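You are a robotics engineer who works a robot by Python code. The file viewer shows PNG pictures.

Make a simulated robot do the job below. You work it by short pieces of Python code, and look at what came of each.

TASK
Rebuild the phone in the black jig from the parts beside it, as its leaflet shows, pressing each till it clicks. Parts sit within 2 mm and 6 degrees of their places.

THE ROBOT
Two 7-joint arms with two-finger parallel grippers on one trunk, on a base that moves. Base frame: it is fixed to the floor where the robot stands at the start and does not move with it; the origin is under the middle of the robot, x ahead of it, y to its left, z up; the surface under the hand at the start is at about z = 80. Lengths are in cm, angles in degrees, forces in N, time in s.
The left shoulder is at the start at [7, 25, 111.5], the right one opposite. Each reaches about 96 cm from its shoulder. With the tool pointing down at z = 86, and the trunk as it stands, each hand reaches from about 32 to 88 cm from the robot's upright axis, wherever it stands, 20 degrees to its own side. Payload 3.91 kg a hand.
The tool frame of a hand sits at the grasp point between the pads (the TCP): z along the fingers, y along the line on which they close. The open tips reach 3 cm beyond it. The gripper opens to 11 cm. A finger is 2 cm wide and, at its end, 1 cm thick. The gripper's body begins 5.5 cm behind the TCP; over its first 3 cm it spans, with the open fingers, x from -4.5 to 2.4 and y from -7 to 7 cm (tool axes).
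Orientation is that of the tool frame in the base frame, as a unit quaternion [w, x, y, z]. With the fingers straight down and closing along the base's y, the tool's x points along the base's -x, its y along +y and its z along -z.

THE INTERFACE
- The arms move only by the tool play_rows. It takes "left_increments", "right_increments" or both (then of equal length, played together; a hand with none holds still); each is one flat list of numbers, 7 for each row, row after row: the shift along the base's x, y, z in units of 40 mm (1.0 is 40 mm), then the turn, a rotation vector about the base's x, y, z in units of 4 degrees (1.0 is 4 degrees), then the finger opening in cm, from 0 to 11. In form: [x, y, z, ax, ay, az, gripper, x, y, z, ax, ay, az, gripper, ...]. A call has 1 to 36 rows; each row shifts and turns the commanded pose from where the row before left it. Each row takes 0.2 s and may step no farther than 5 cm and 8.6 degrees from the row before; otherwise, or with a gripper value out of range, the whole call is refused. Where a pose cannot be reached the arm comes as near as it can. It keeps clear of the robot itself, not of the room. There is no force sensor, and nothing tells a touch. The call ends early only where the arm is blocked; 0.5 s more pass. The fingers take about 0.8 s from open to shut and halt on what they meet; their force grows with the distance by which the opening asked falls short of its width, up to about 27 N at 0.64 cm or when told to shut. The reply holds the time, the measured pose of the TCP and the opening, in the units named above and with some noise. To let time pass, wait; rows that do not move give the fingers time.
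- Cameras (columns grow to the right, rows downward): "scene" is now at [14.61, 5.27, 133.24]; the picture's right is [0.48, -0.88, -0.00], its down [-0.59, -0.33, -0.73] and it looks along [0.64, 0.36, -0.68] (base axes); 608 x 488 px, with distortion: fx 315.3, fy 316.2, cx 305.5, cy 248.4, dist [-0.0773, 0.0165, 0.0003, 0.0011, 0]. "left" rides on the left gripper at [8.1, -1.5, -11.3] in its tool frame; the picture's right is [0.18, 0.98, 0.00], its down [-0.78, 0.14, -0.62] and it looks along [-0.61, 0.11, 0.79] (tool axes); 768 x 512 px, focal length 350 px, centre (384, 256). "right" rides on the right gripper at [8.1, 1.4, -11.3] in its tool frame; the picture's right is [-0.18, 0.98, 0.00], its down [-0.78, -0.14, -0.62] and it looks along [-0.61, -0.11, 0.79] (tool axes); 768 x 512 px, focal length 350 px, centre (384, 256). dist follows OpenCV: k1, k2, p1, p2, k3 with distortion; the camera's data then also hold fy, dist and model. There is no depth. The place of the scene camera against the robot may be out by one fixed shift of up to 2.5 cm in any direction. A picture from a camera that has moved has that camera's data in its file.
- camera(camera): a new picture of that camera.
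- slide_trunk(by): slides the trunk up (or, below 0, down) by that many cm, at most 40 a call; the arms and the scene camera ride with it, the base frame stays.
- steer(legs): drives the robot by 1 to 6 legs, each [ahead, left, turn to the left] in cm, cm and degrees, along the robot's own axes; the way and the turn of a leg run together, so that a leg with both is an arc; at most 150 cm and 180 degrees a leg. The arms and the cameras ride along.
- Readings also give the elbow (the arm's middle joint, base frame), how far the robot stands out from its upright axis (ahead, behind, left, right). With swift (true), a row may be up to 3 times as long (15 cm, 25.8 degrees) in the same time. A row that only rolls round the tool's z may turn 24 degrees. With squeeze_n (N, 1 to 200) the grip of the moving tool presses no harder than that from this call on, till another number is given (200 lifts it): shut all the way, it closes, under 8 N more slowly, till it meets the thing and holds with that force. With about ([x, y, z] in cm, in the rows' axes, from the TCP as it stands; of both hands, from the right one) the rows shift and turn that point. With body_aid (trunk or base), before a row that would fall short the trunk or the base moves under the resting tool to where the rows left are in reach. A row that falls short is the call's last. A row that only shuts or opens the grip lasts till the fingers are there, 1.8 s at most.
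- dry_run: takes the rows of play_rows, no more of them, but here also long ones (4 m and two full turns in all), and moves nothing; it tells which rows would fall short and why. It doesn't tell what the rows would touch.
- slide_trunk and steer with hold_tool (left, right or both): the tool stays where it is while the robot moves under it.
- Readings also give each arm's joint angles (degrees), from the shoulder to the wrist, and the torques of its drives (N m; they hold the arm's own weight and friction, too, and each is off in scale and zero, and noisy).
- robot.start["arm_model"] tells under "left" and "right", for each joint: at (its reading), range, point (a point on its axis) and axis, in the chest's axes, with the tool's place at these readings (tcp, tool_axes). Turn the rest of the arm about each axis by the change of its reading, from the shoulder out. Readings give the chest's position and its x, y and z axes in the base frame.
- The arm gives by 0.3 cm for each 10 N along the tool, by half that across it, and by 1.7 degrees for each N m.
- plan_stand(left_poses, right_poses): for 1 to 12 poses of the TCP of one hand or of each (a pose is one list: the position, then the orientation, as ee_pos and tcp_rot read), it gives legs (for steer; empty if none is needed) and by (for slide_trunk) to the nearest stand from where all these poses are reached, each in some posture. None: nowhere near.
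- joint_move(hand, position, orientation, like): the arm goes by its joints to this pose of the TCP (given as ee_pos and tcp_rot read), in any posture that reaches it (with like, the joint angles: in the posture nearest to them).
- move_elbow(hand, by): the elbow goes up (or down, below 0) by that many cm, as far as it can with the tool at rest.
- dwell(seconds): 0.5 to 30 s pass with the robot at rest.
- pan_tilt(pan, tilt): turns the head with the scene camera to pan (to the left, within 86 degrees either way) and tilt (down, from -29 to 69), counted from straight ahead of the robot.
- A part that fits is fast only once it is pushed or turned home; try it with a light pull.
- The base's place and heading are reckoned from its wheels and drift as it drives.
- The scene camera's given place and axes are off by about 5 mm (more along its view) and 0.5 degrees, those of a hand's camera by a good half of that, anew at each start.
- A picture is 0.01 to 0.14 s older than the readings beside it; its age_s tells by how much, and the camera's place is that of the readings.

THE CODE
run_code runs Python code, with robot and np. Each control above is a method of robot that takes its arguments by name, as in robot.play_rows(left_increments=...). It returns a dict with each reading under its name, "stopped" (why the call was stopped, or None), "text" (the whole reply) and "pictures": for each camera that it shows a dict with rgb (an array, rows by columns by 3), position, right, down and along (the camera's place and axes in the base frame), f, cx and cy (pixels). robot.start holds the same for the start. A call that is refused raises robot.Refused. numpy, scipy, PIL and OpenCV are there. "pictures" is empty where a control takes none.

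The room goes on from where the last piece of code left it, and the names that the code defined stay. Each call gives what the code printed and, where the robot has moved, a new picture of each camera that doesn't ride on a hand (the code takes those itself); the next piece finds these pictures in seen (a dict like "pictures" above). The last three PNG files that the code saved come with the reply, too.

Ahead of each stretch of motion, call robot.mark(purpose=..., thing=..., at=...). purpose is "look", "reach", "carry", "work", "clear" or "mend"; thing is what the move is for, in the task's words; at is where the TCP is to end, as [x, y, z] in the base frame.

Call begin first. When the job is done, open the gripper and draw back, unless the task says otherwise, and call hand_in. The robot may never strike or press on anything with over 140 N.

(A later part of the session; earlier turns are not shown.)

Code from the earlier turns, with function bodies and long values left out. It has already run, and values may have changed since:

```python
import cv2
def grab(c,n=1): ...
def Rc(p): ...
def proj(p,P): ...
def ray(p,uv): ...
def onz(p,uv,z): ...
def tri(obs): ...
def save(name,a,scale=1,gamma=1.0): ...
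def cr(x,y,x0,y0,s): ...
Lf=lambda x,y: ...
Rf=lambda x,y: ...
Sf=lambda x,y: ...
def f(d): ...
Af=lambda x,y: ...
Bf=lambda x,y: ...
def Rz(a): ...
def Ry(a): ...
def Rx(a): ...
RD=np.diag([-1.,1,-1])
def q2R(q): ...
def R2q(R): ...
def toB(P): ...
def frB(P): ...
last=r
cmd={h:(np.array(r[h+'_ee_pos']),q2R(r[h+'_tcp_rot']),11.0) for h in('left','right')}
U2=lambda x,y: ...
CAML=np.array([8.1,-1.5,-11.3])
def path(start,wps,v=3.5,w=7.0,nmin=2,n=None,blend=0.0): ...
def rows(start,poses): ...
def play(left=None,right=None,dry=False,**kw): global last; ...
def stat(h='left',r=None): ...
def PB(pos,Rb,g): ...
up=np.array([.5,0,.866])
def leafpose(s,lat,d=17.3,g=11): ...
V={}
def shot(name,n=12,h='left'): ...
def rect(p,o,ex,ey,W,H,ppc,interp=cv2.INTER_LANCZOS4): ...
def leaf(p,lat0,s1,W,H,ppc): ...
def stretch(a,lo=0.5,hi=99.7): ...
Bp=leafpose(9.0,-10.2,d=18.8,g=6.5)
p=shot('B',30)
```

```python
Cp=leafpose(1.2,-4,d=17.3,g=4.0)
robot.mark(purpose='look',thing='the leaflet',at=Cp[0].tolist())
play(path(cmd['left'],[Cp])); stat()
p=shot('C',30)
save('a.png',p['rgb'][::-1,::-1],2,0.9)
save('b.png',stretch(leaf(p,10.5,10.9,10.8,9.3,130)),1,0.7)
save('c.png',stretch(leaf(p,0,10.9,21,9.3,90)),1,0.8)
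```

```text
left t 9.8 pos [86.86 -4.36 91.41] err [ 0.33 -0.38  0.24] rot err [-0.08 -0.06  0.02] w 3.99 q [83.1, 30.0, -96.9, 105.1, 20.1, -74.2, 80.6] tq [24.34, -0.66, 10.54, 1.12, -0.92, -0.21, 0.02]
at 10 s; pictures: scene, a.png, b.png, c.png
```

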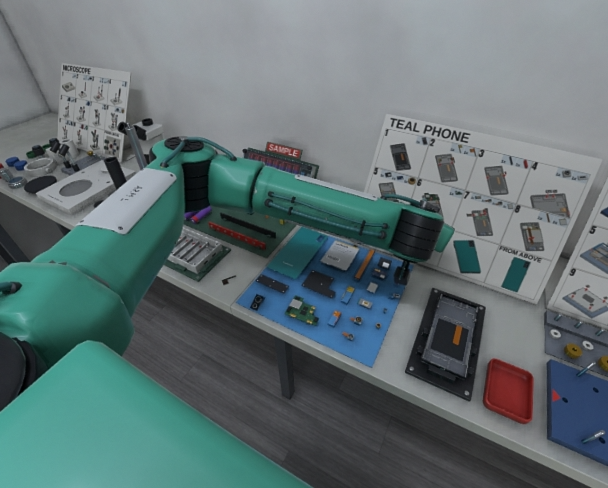

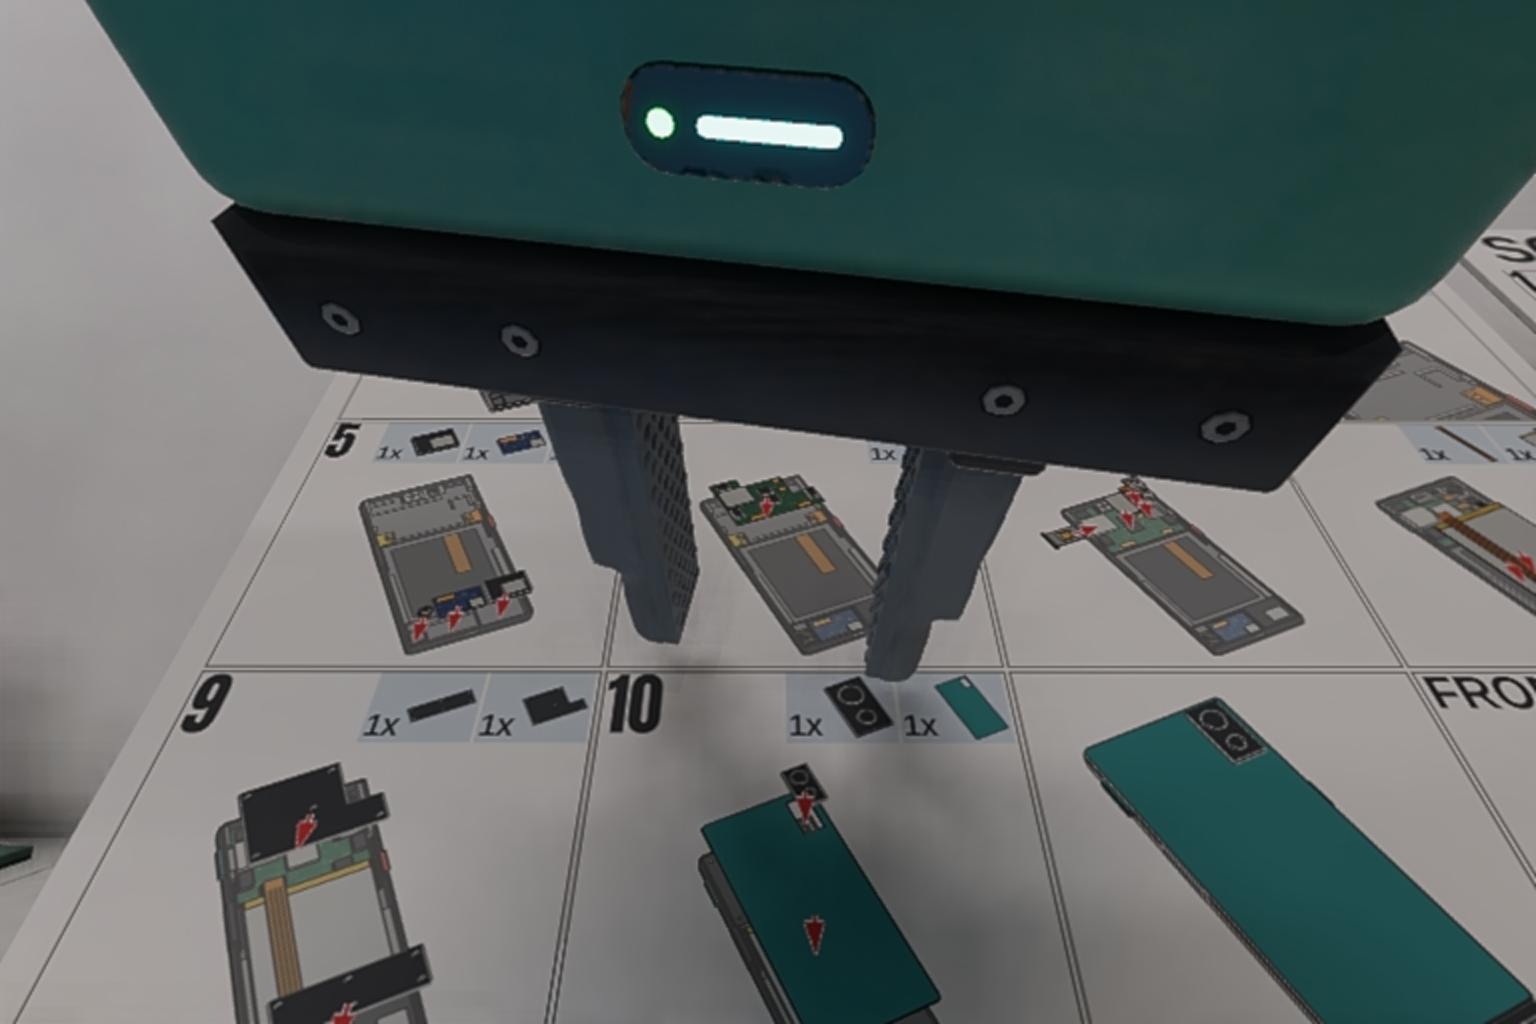

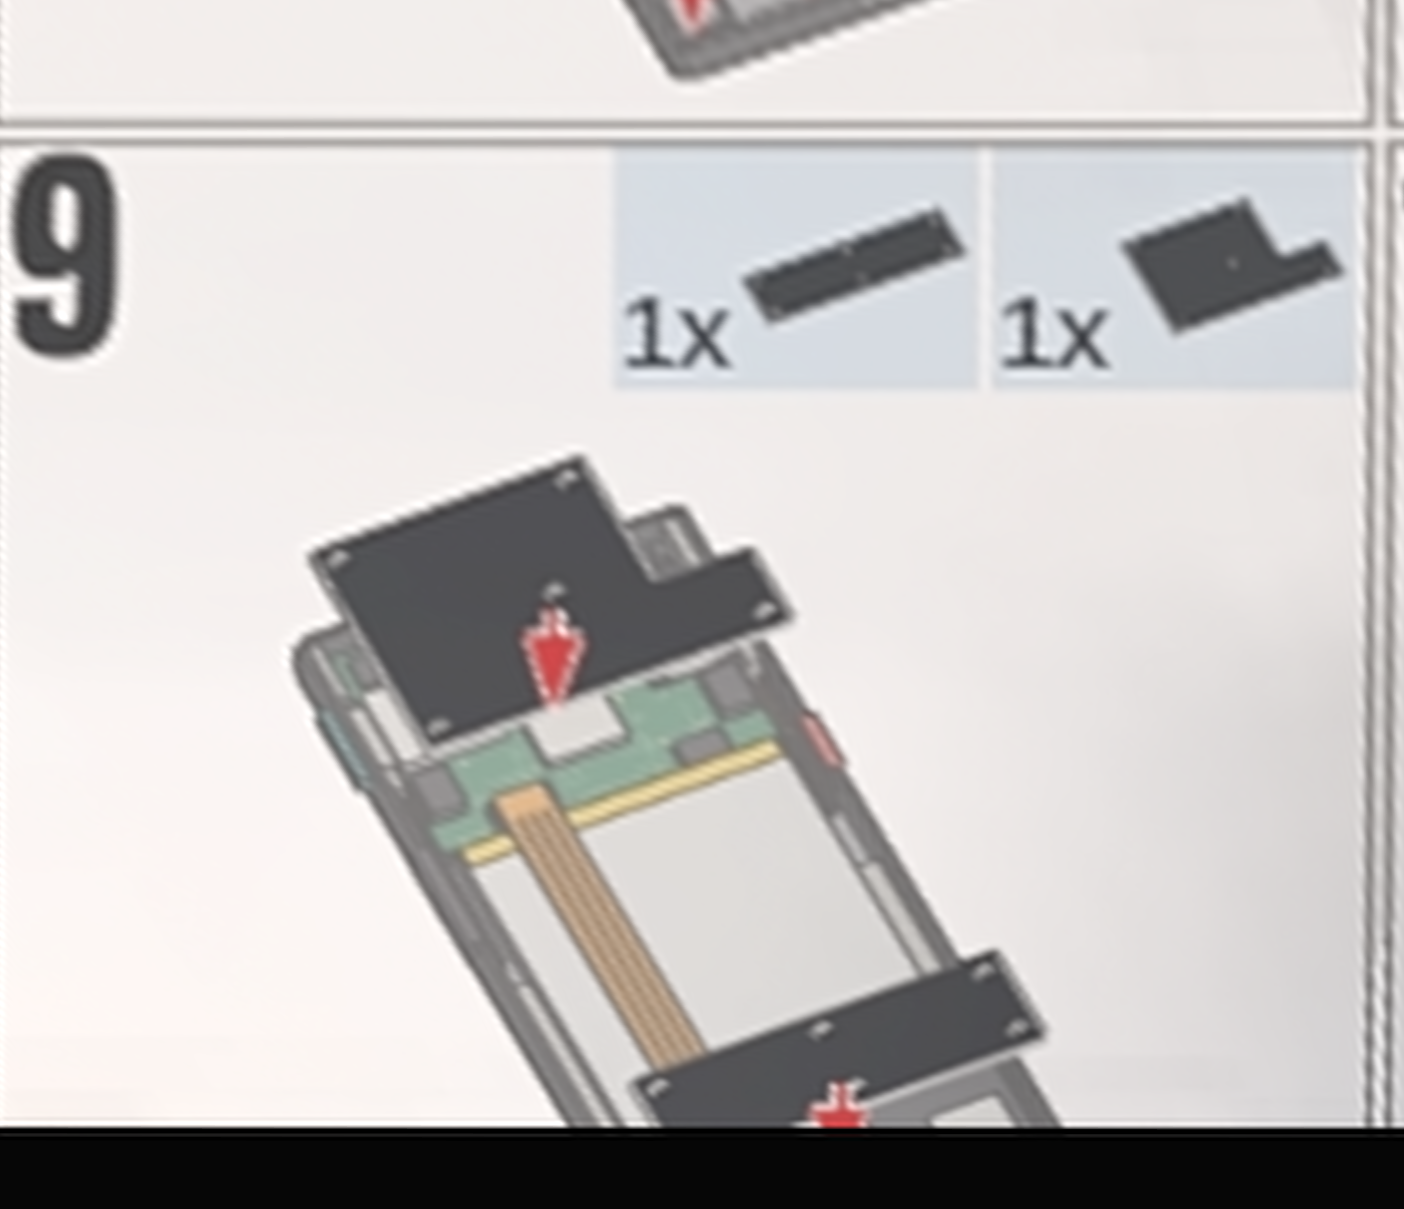

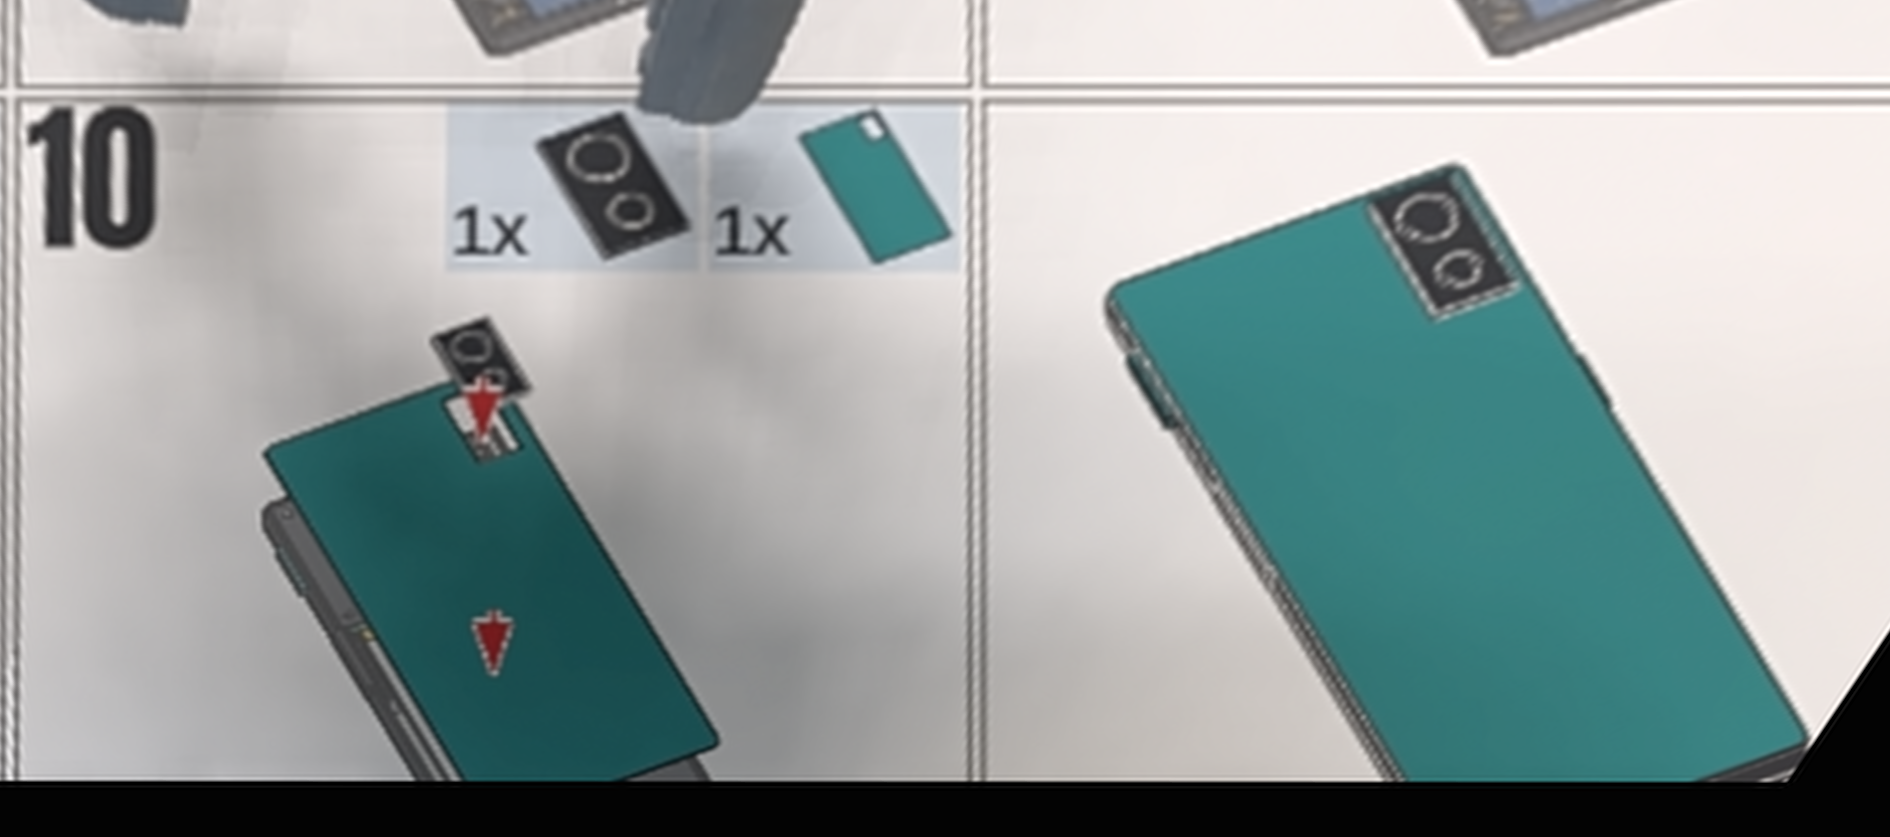

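```python
for k in 'ABC':
    p=V[k]; R=q2R(p['read']['left_tcp_rot']); t=np.array(p['read']['left_ee_pos'])
    print(k,((p['position']-t)@R).round(2),(Rc(p)@R).round(3).tolist(),p['read']['chest position'],p['read']['chest axes'][2])
def DP(f,l,z,yaw=0,g=3,tilt=0): return PB([f,l,z],Rz(yaw)@Ry(-tilt)@RD,g)
J1=DP(77,-21.5,88,g=2.0)
robot.mark(purpose='look',thing='the phone frame in the jig',at=J1[0].tolist())
play(path(cmd['left'],[J1])); stat()
p=shot('J1',30)
save('a.png',p['rgb'][::-1,::-1],2,0.8)
def top(p,f1,l0,W,H,z,ppc): return rect(p,[f1,l0,z],[0,-1,0],[-1,0,0],W,H,ppc)
save('b.png',stretch(top(p,81,-10,12,12,81.5,120)),1,0.7)
```

```text
A [  7.9   -1.42 -11.26] [[0.178, 0.984, -0.002], [-0.777, 0.139, -0.614], [-0.604, 0.111, 0.79]] [20.57, -4.09, 111.3] [0.004, 0.0004, 1.0]
B [  7.95  -1.35 -11.34] [[0.178, 0.984, -0.001], [-0.776, 0.14, -0.615], [-0.605, 0.11, 0.788]] [20.65, -4.05, 111.43] [0.0039, 0.0005, 1.0]
C [  7.96  -1.5  -11.51] [[0.177, 0.984, 0.002], [-0.776, 0.141, -0.615], [-0.605, 0.107, 0.789]] [20.58, -4.0, 111.31] [0.0037, 0.0005, 1.0]
left t 12.5 pos [ 77.31 -21.78  88.26] err [ 0.31 -0.28  0.26] rot err [ 0.04 -0.36 -0.18] w 2.01 q [79.6, 3.1, -81.5, 75.9, 77.4, -94.8, 72.0] tq [27.81, -1.72, 10.1, 1.93, -0.09, -0.33, -0.01]
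at 12 s; pictures: scene, a.png, b.png
```

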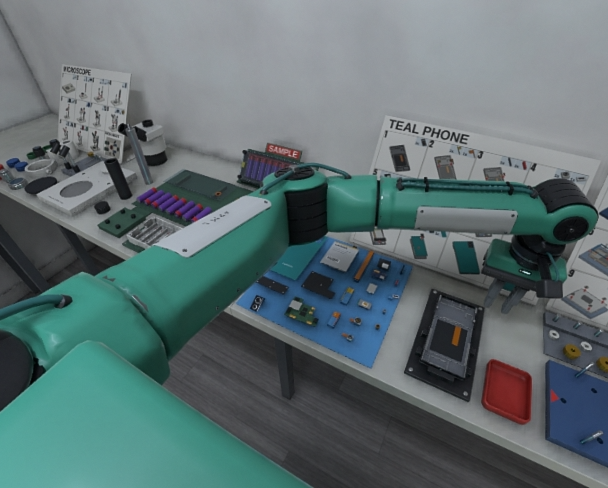

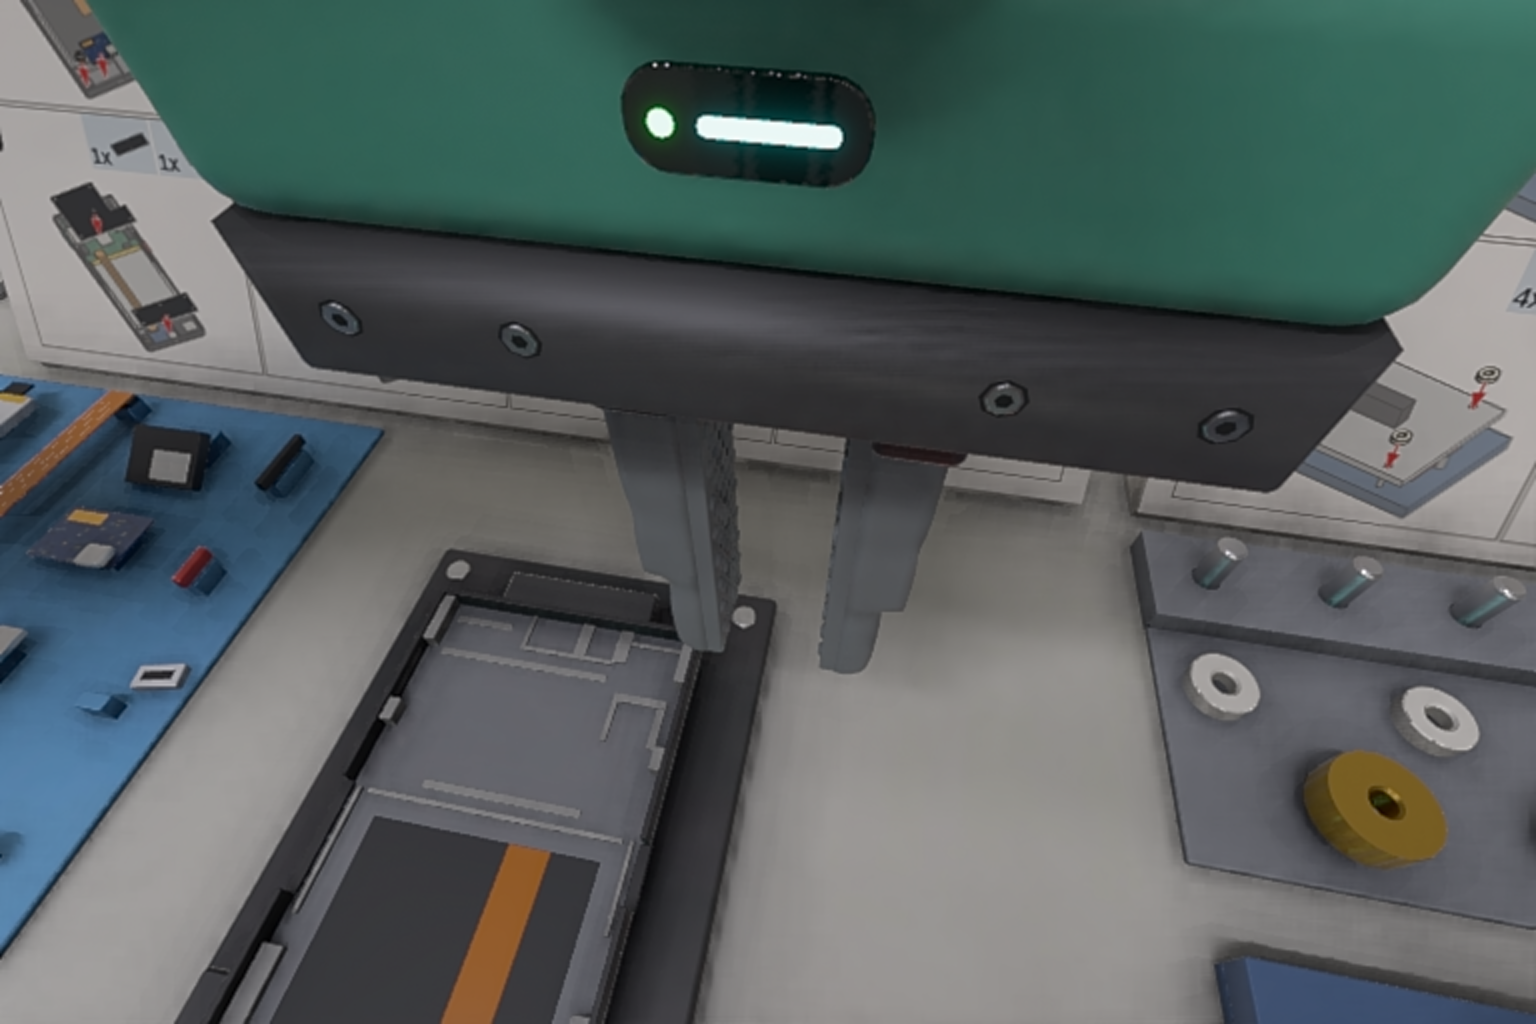

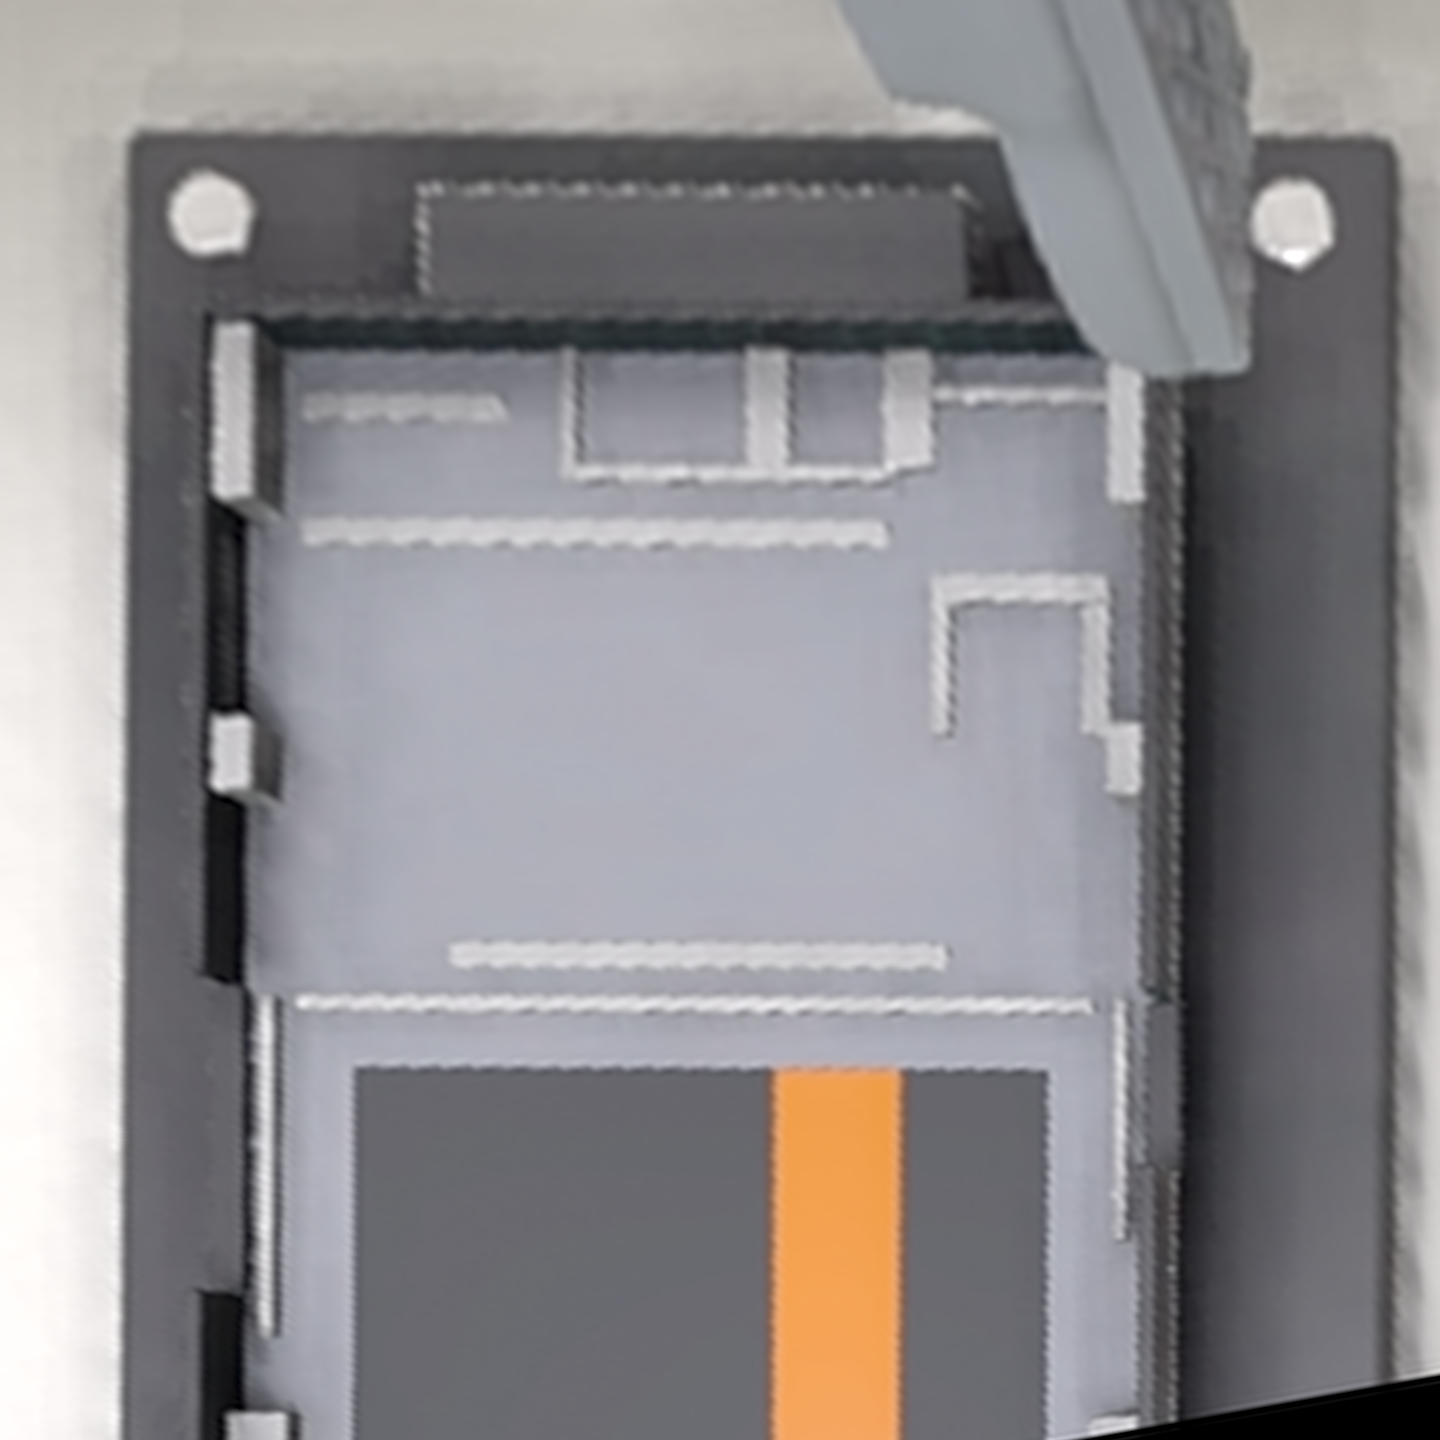

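```python
J2=DP(69.3,-14.3,87.5,g=0.0)
robot.mark(purpose='look',thing='the phone frame in the jig',at=J2[0].tolist())
play(path(cmd['left'],[J2])); stat()
p=shot('J2',30)
save('a.png',p['rgb'][::-1,::-1],2,0.8)
save('b.png',stretch(top(p,73,-10,12,12,81.5,120)),1,0.7)
for k in V:
    p=V[k]; R=p['cmd'][1]; t=p['cmd'][0]
    print(k,toB(p['position']-t-R@CAML).round(2),(Rc(p)@R).round(4).tolist())
```

```text
left t 13.9 pos [ 69.67 -14.48  87.55] err [ 0.37 -0.18  0.05] rot err [-0.11  0.02 -0.18] w 0.01 q [77.2, 16.0, -81.6, 99.2, 78.3, -96.3, 82.1] tq [24.38, -1.91, 10.05, 1.71, -0.13, -0.3, -0.03]
A [ 0.04 -0.51  0.27] [[0.1809, 0.9835, 0.0013], [-0.7764, 0.1436, -0.6137], [-0.6037, 0.11, 0.7896]]
B [ 0.26 -0.24  0.19] [[0.1769, 0.9842, -0.0012], [-0.7751, 0.1386, -0.6164], [-0.6065, 0.11, 0.7874]]
C [ 0.22 -0.41  0.45] [[0.1781, 0.984, 0.0022], [-0.7753, 0.1417, -0.6155], [-0.6059, 0.1079, 0.7882]]
J1 [ 0.21 -0.28  0.26] [[0.1768, 0.9843, -0.0014], [-0.772, 0.1378, -0.6205], [-0.6106, 0.1108, 0.7842]]
J2 [ 0.37 -0.19  0.17] [[0.1767, 0.9843, 0.0022], [-0.7756, 0.1407, -0.6153], [-0.6059, 0.107, 0.7883]]
at 14 s; pictures: scene, a.png, b.png
```

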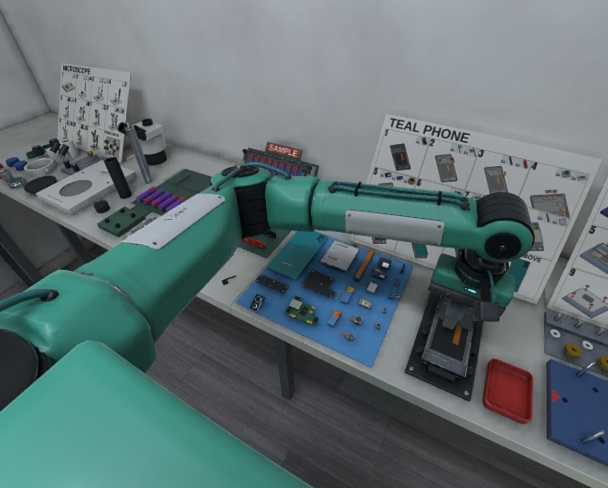

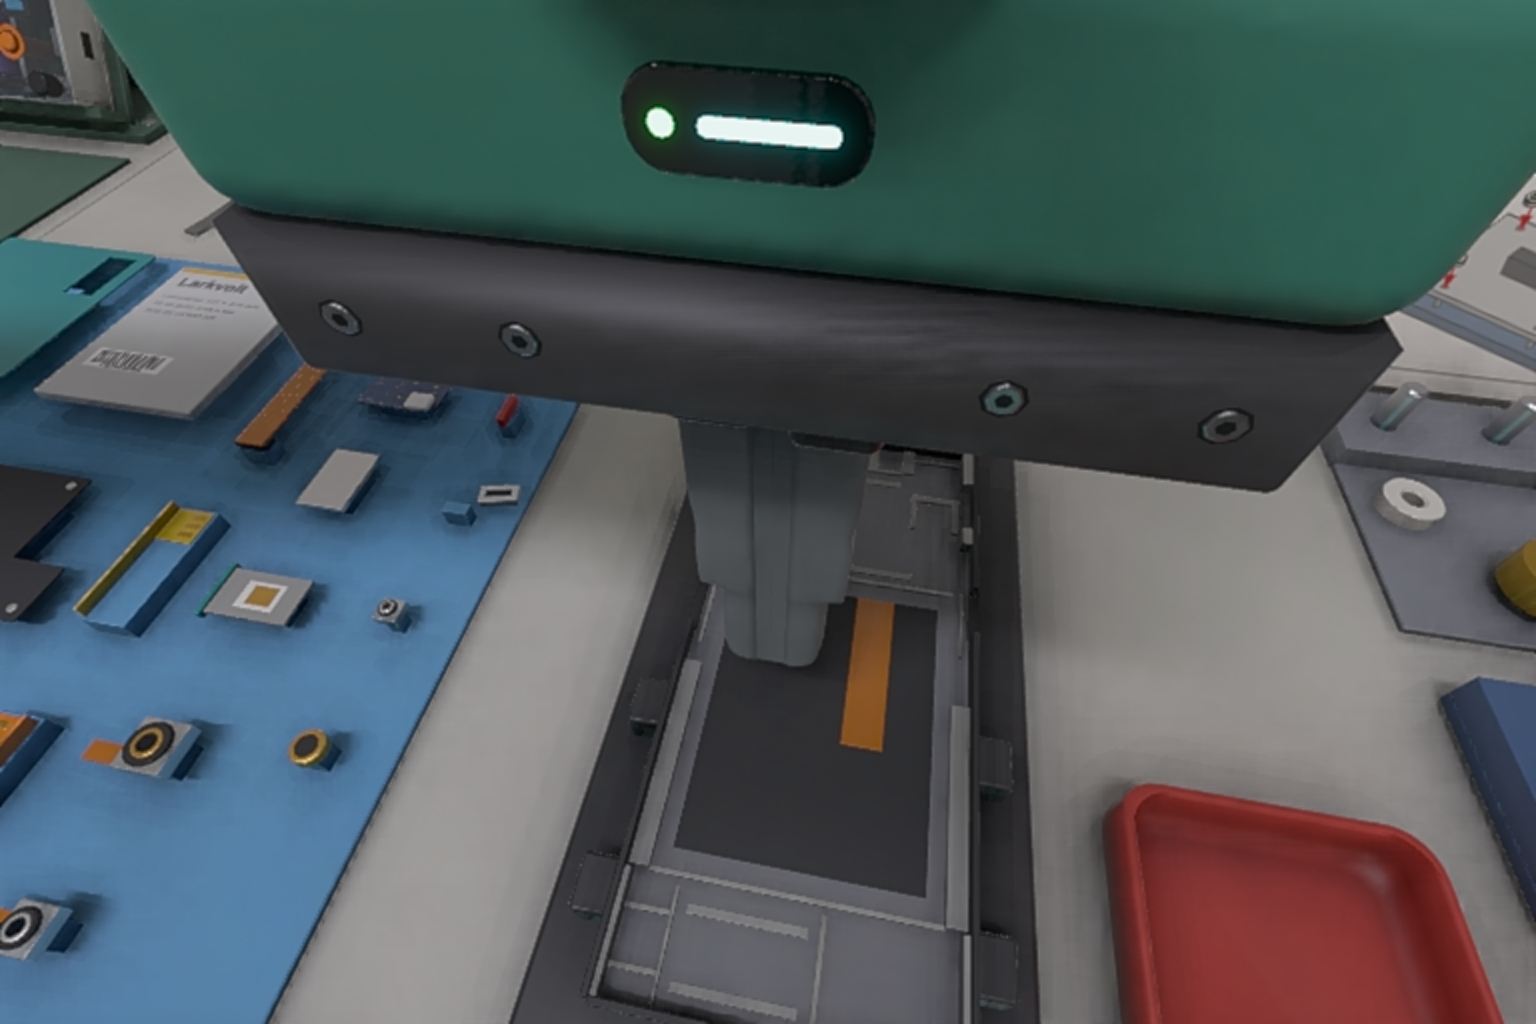

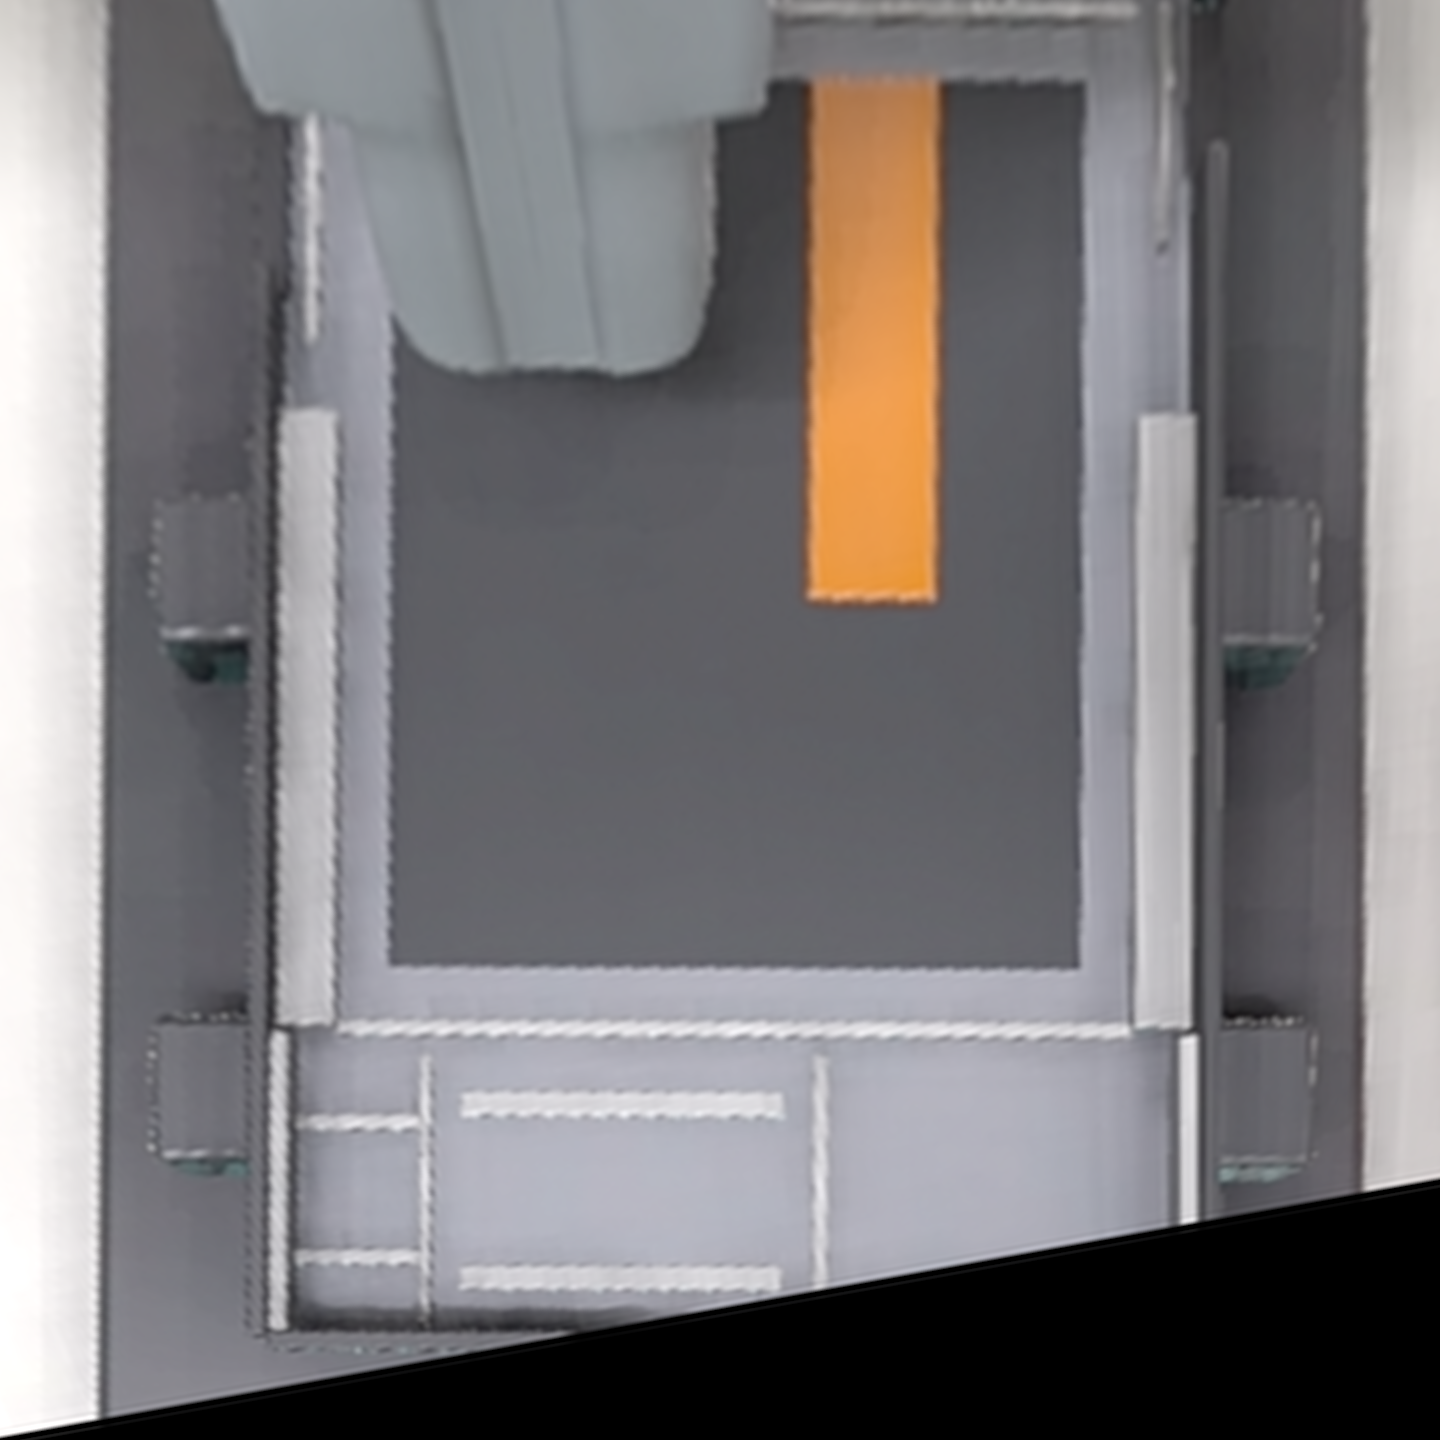

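```python
M1=DP(74.5,-4.5,87.0,g=1.2)
robot.mark(purpose='reach',thing='yellow key flex',at=M1[0].tolist())
play(path(cmd['left'],[M1])); stat()
p=shot('M1',30)
save('a.png',p['rgb'][::-1,::-1],2,0.8)
save('b.png',stretch(top(p,81,-10,12,12,81.5,120)),1,0.7)
```

```text
left t 15.8 pos [74.82 -4.77 87.21] err [ 0.32 -0.27  0.21] rot err [ 0.16  0.2  -0.07] w 1.18 q [76.7, 27.2, -80.4, 97.8, 78.7, -95.0, 69.6] tq [25.56, -0.78, 10.31, 2.09, -0.14, -0.31, 0.05]
at 16 s; pictures: scene, a.png, b.png
```

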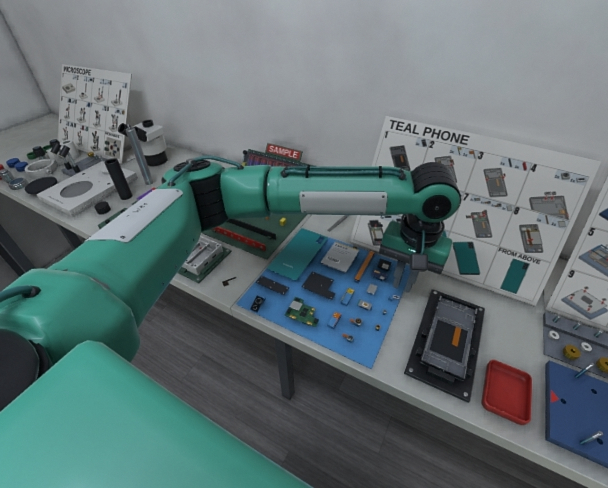

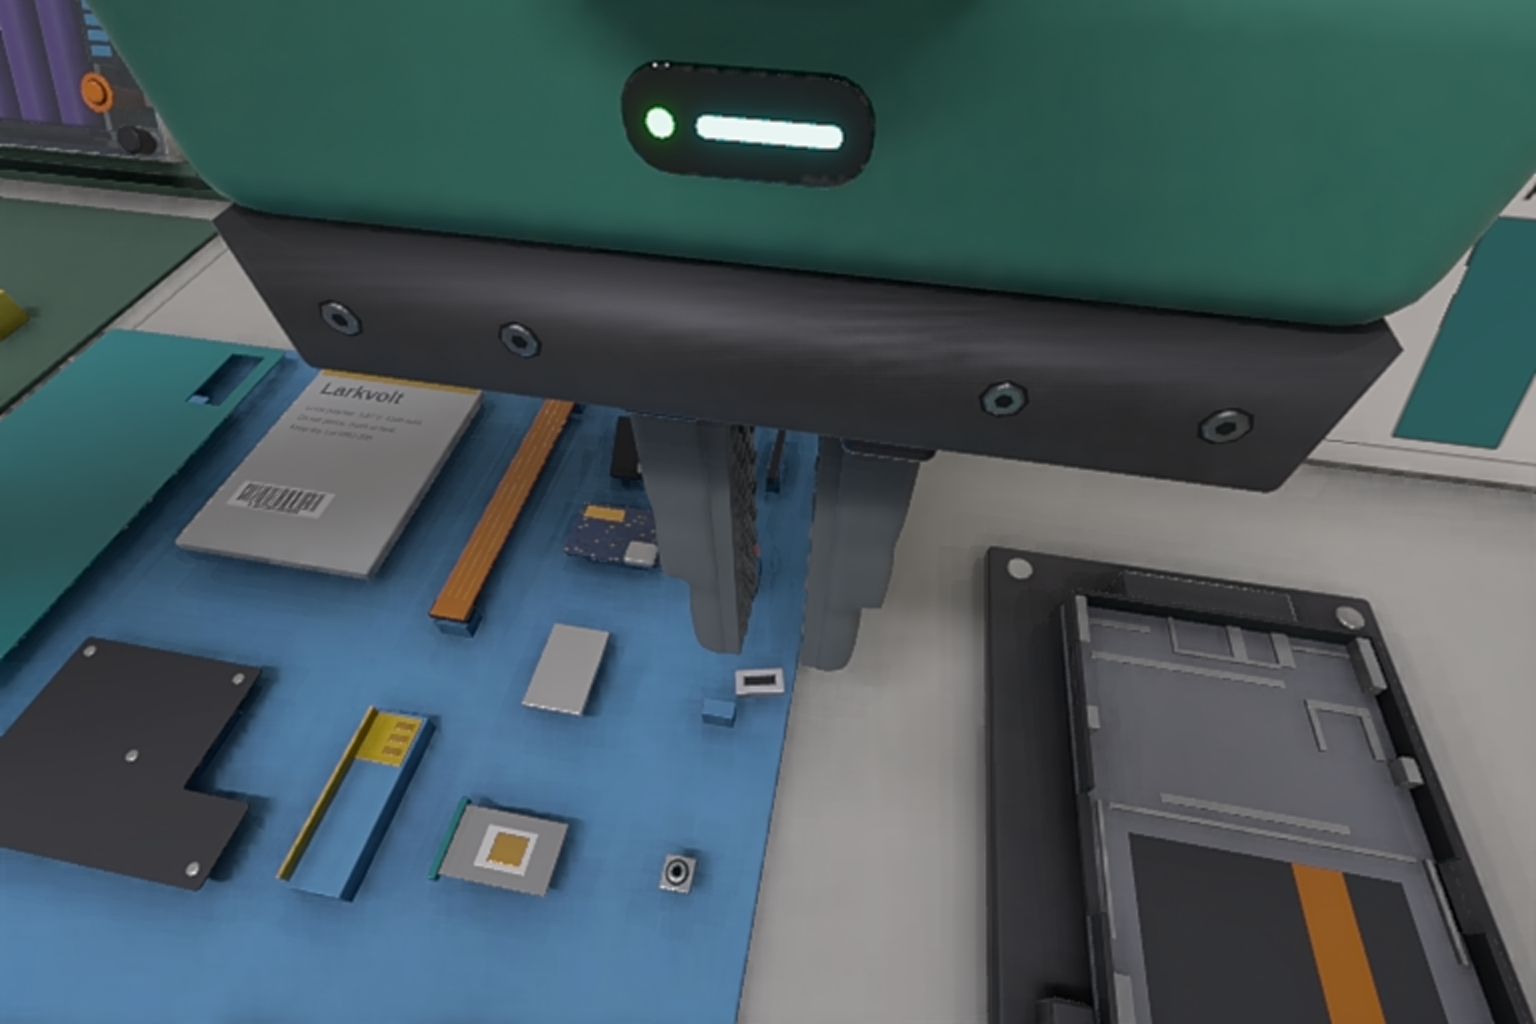

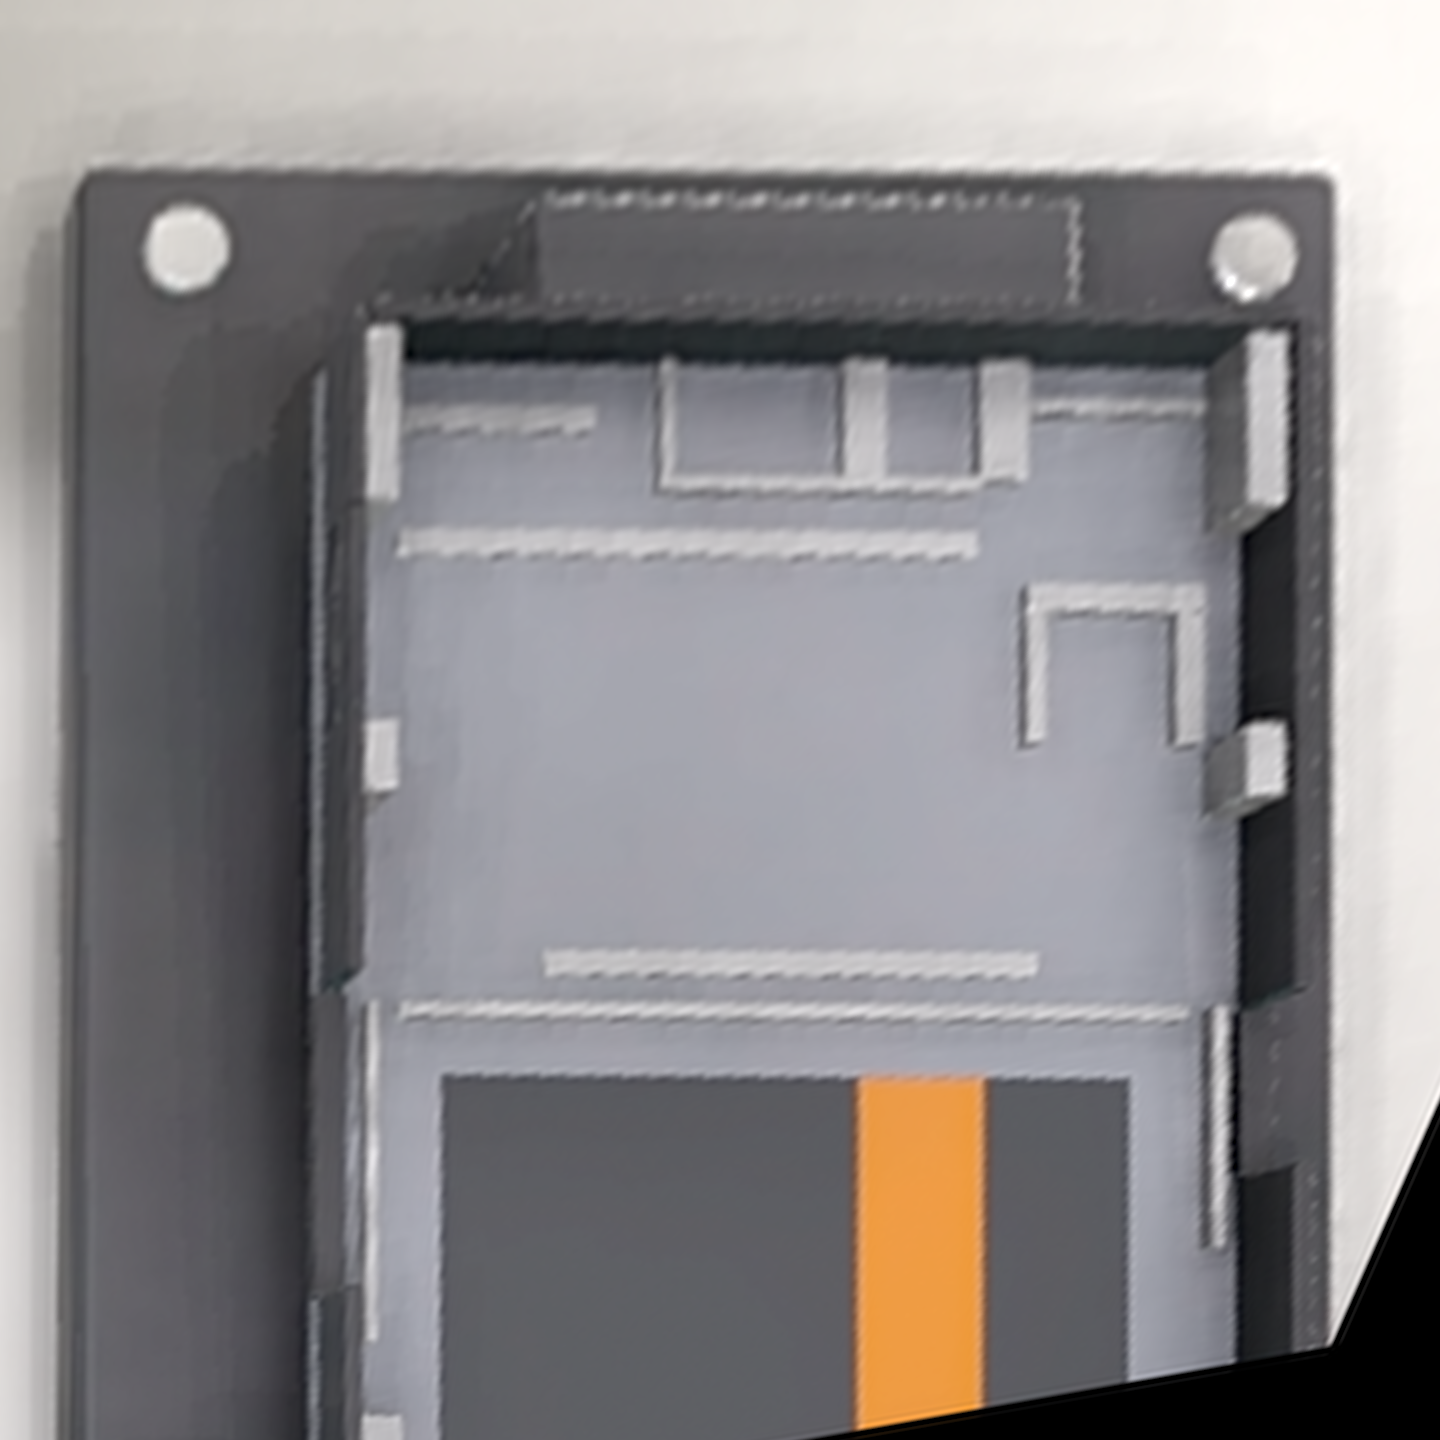

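```python
for k,a,b in [('near',(76,608),(278,876)),('far',(171,503),(372,706))]:
    X,e=tri([(V['J2'],U2(*a)),(V['M1'],U2(*b))]);print(k,toB(X).round(2),e)
M2=DP(69.4,5.2,85.9,g=0.8)
robot.mark(purpose='reach',thing='yellow key flex',at=M2[0].tolist())
play(path(cmd['left'],[M2])); stat()
p=shot('M2',30)
save('a.png',p['rgb'][::-1,::-1],2,0.8)
```

```text
near [67.82  4.55 81.99] [array([ 0.5, -0.2]), array([-0.6,  0.4])]
far [71.66  4.57 81.94] [array([-0.2,  0.1]), array([ 0.2, -0.2])]
left t 17.3 pos [69.6   4.89 86.02] err [ 0.2  -0.31  0.12] rot err [ 0.16  0.2  -0.18] w 0.8 q [73.0, 42.8, -79.2, 112.0, 78.1, -93.8, 68.0] tq [21.99, 1.12, 9.48, 1.67, -0.1, -0.3, 0.04]
at 17 s; pictures: scene, a.png
```

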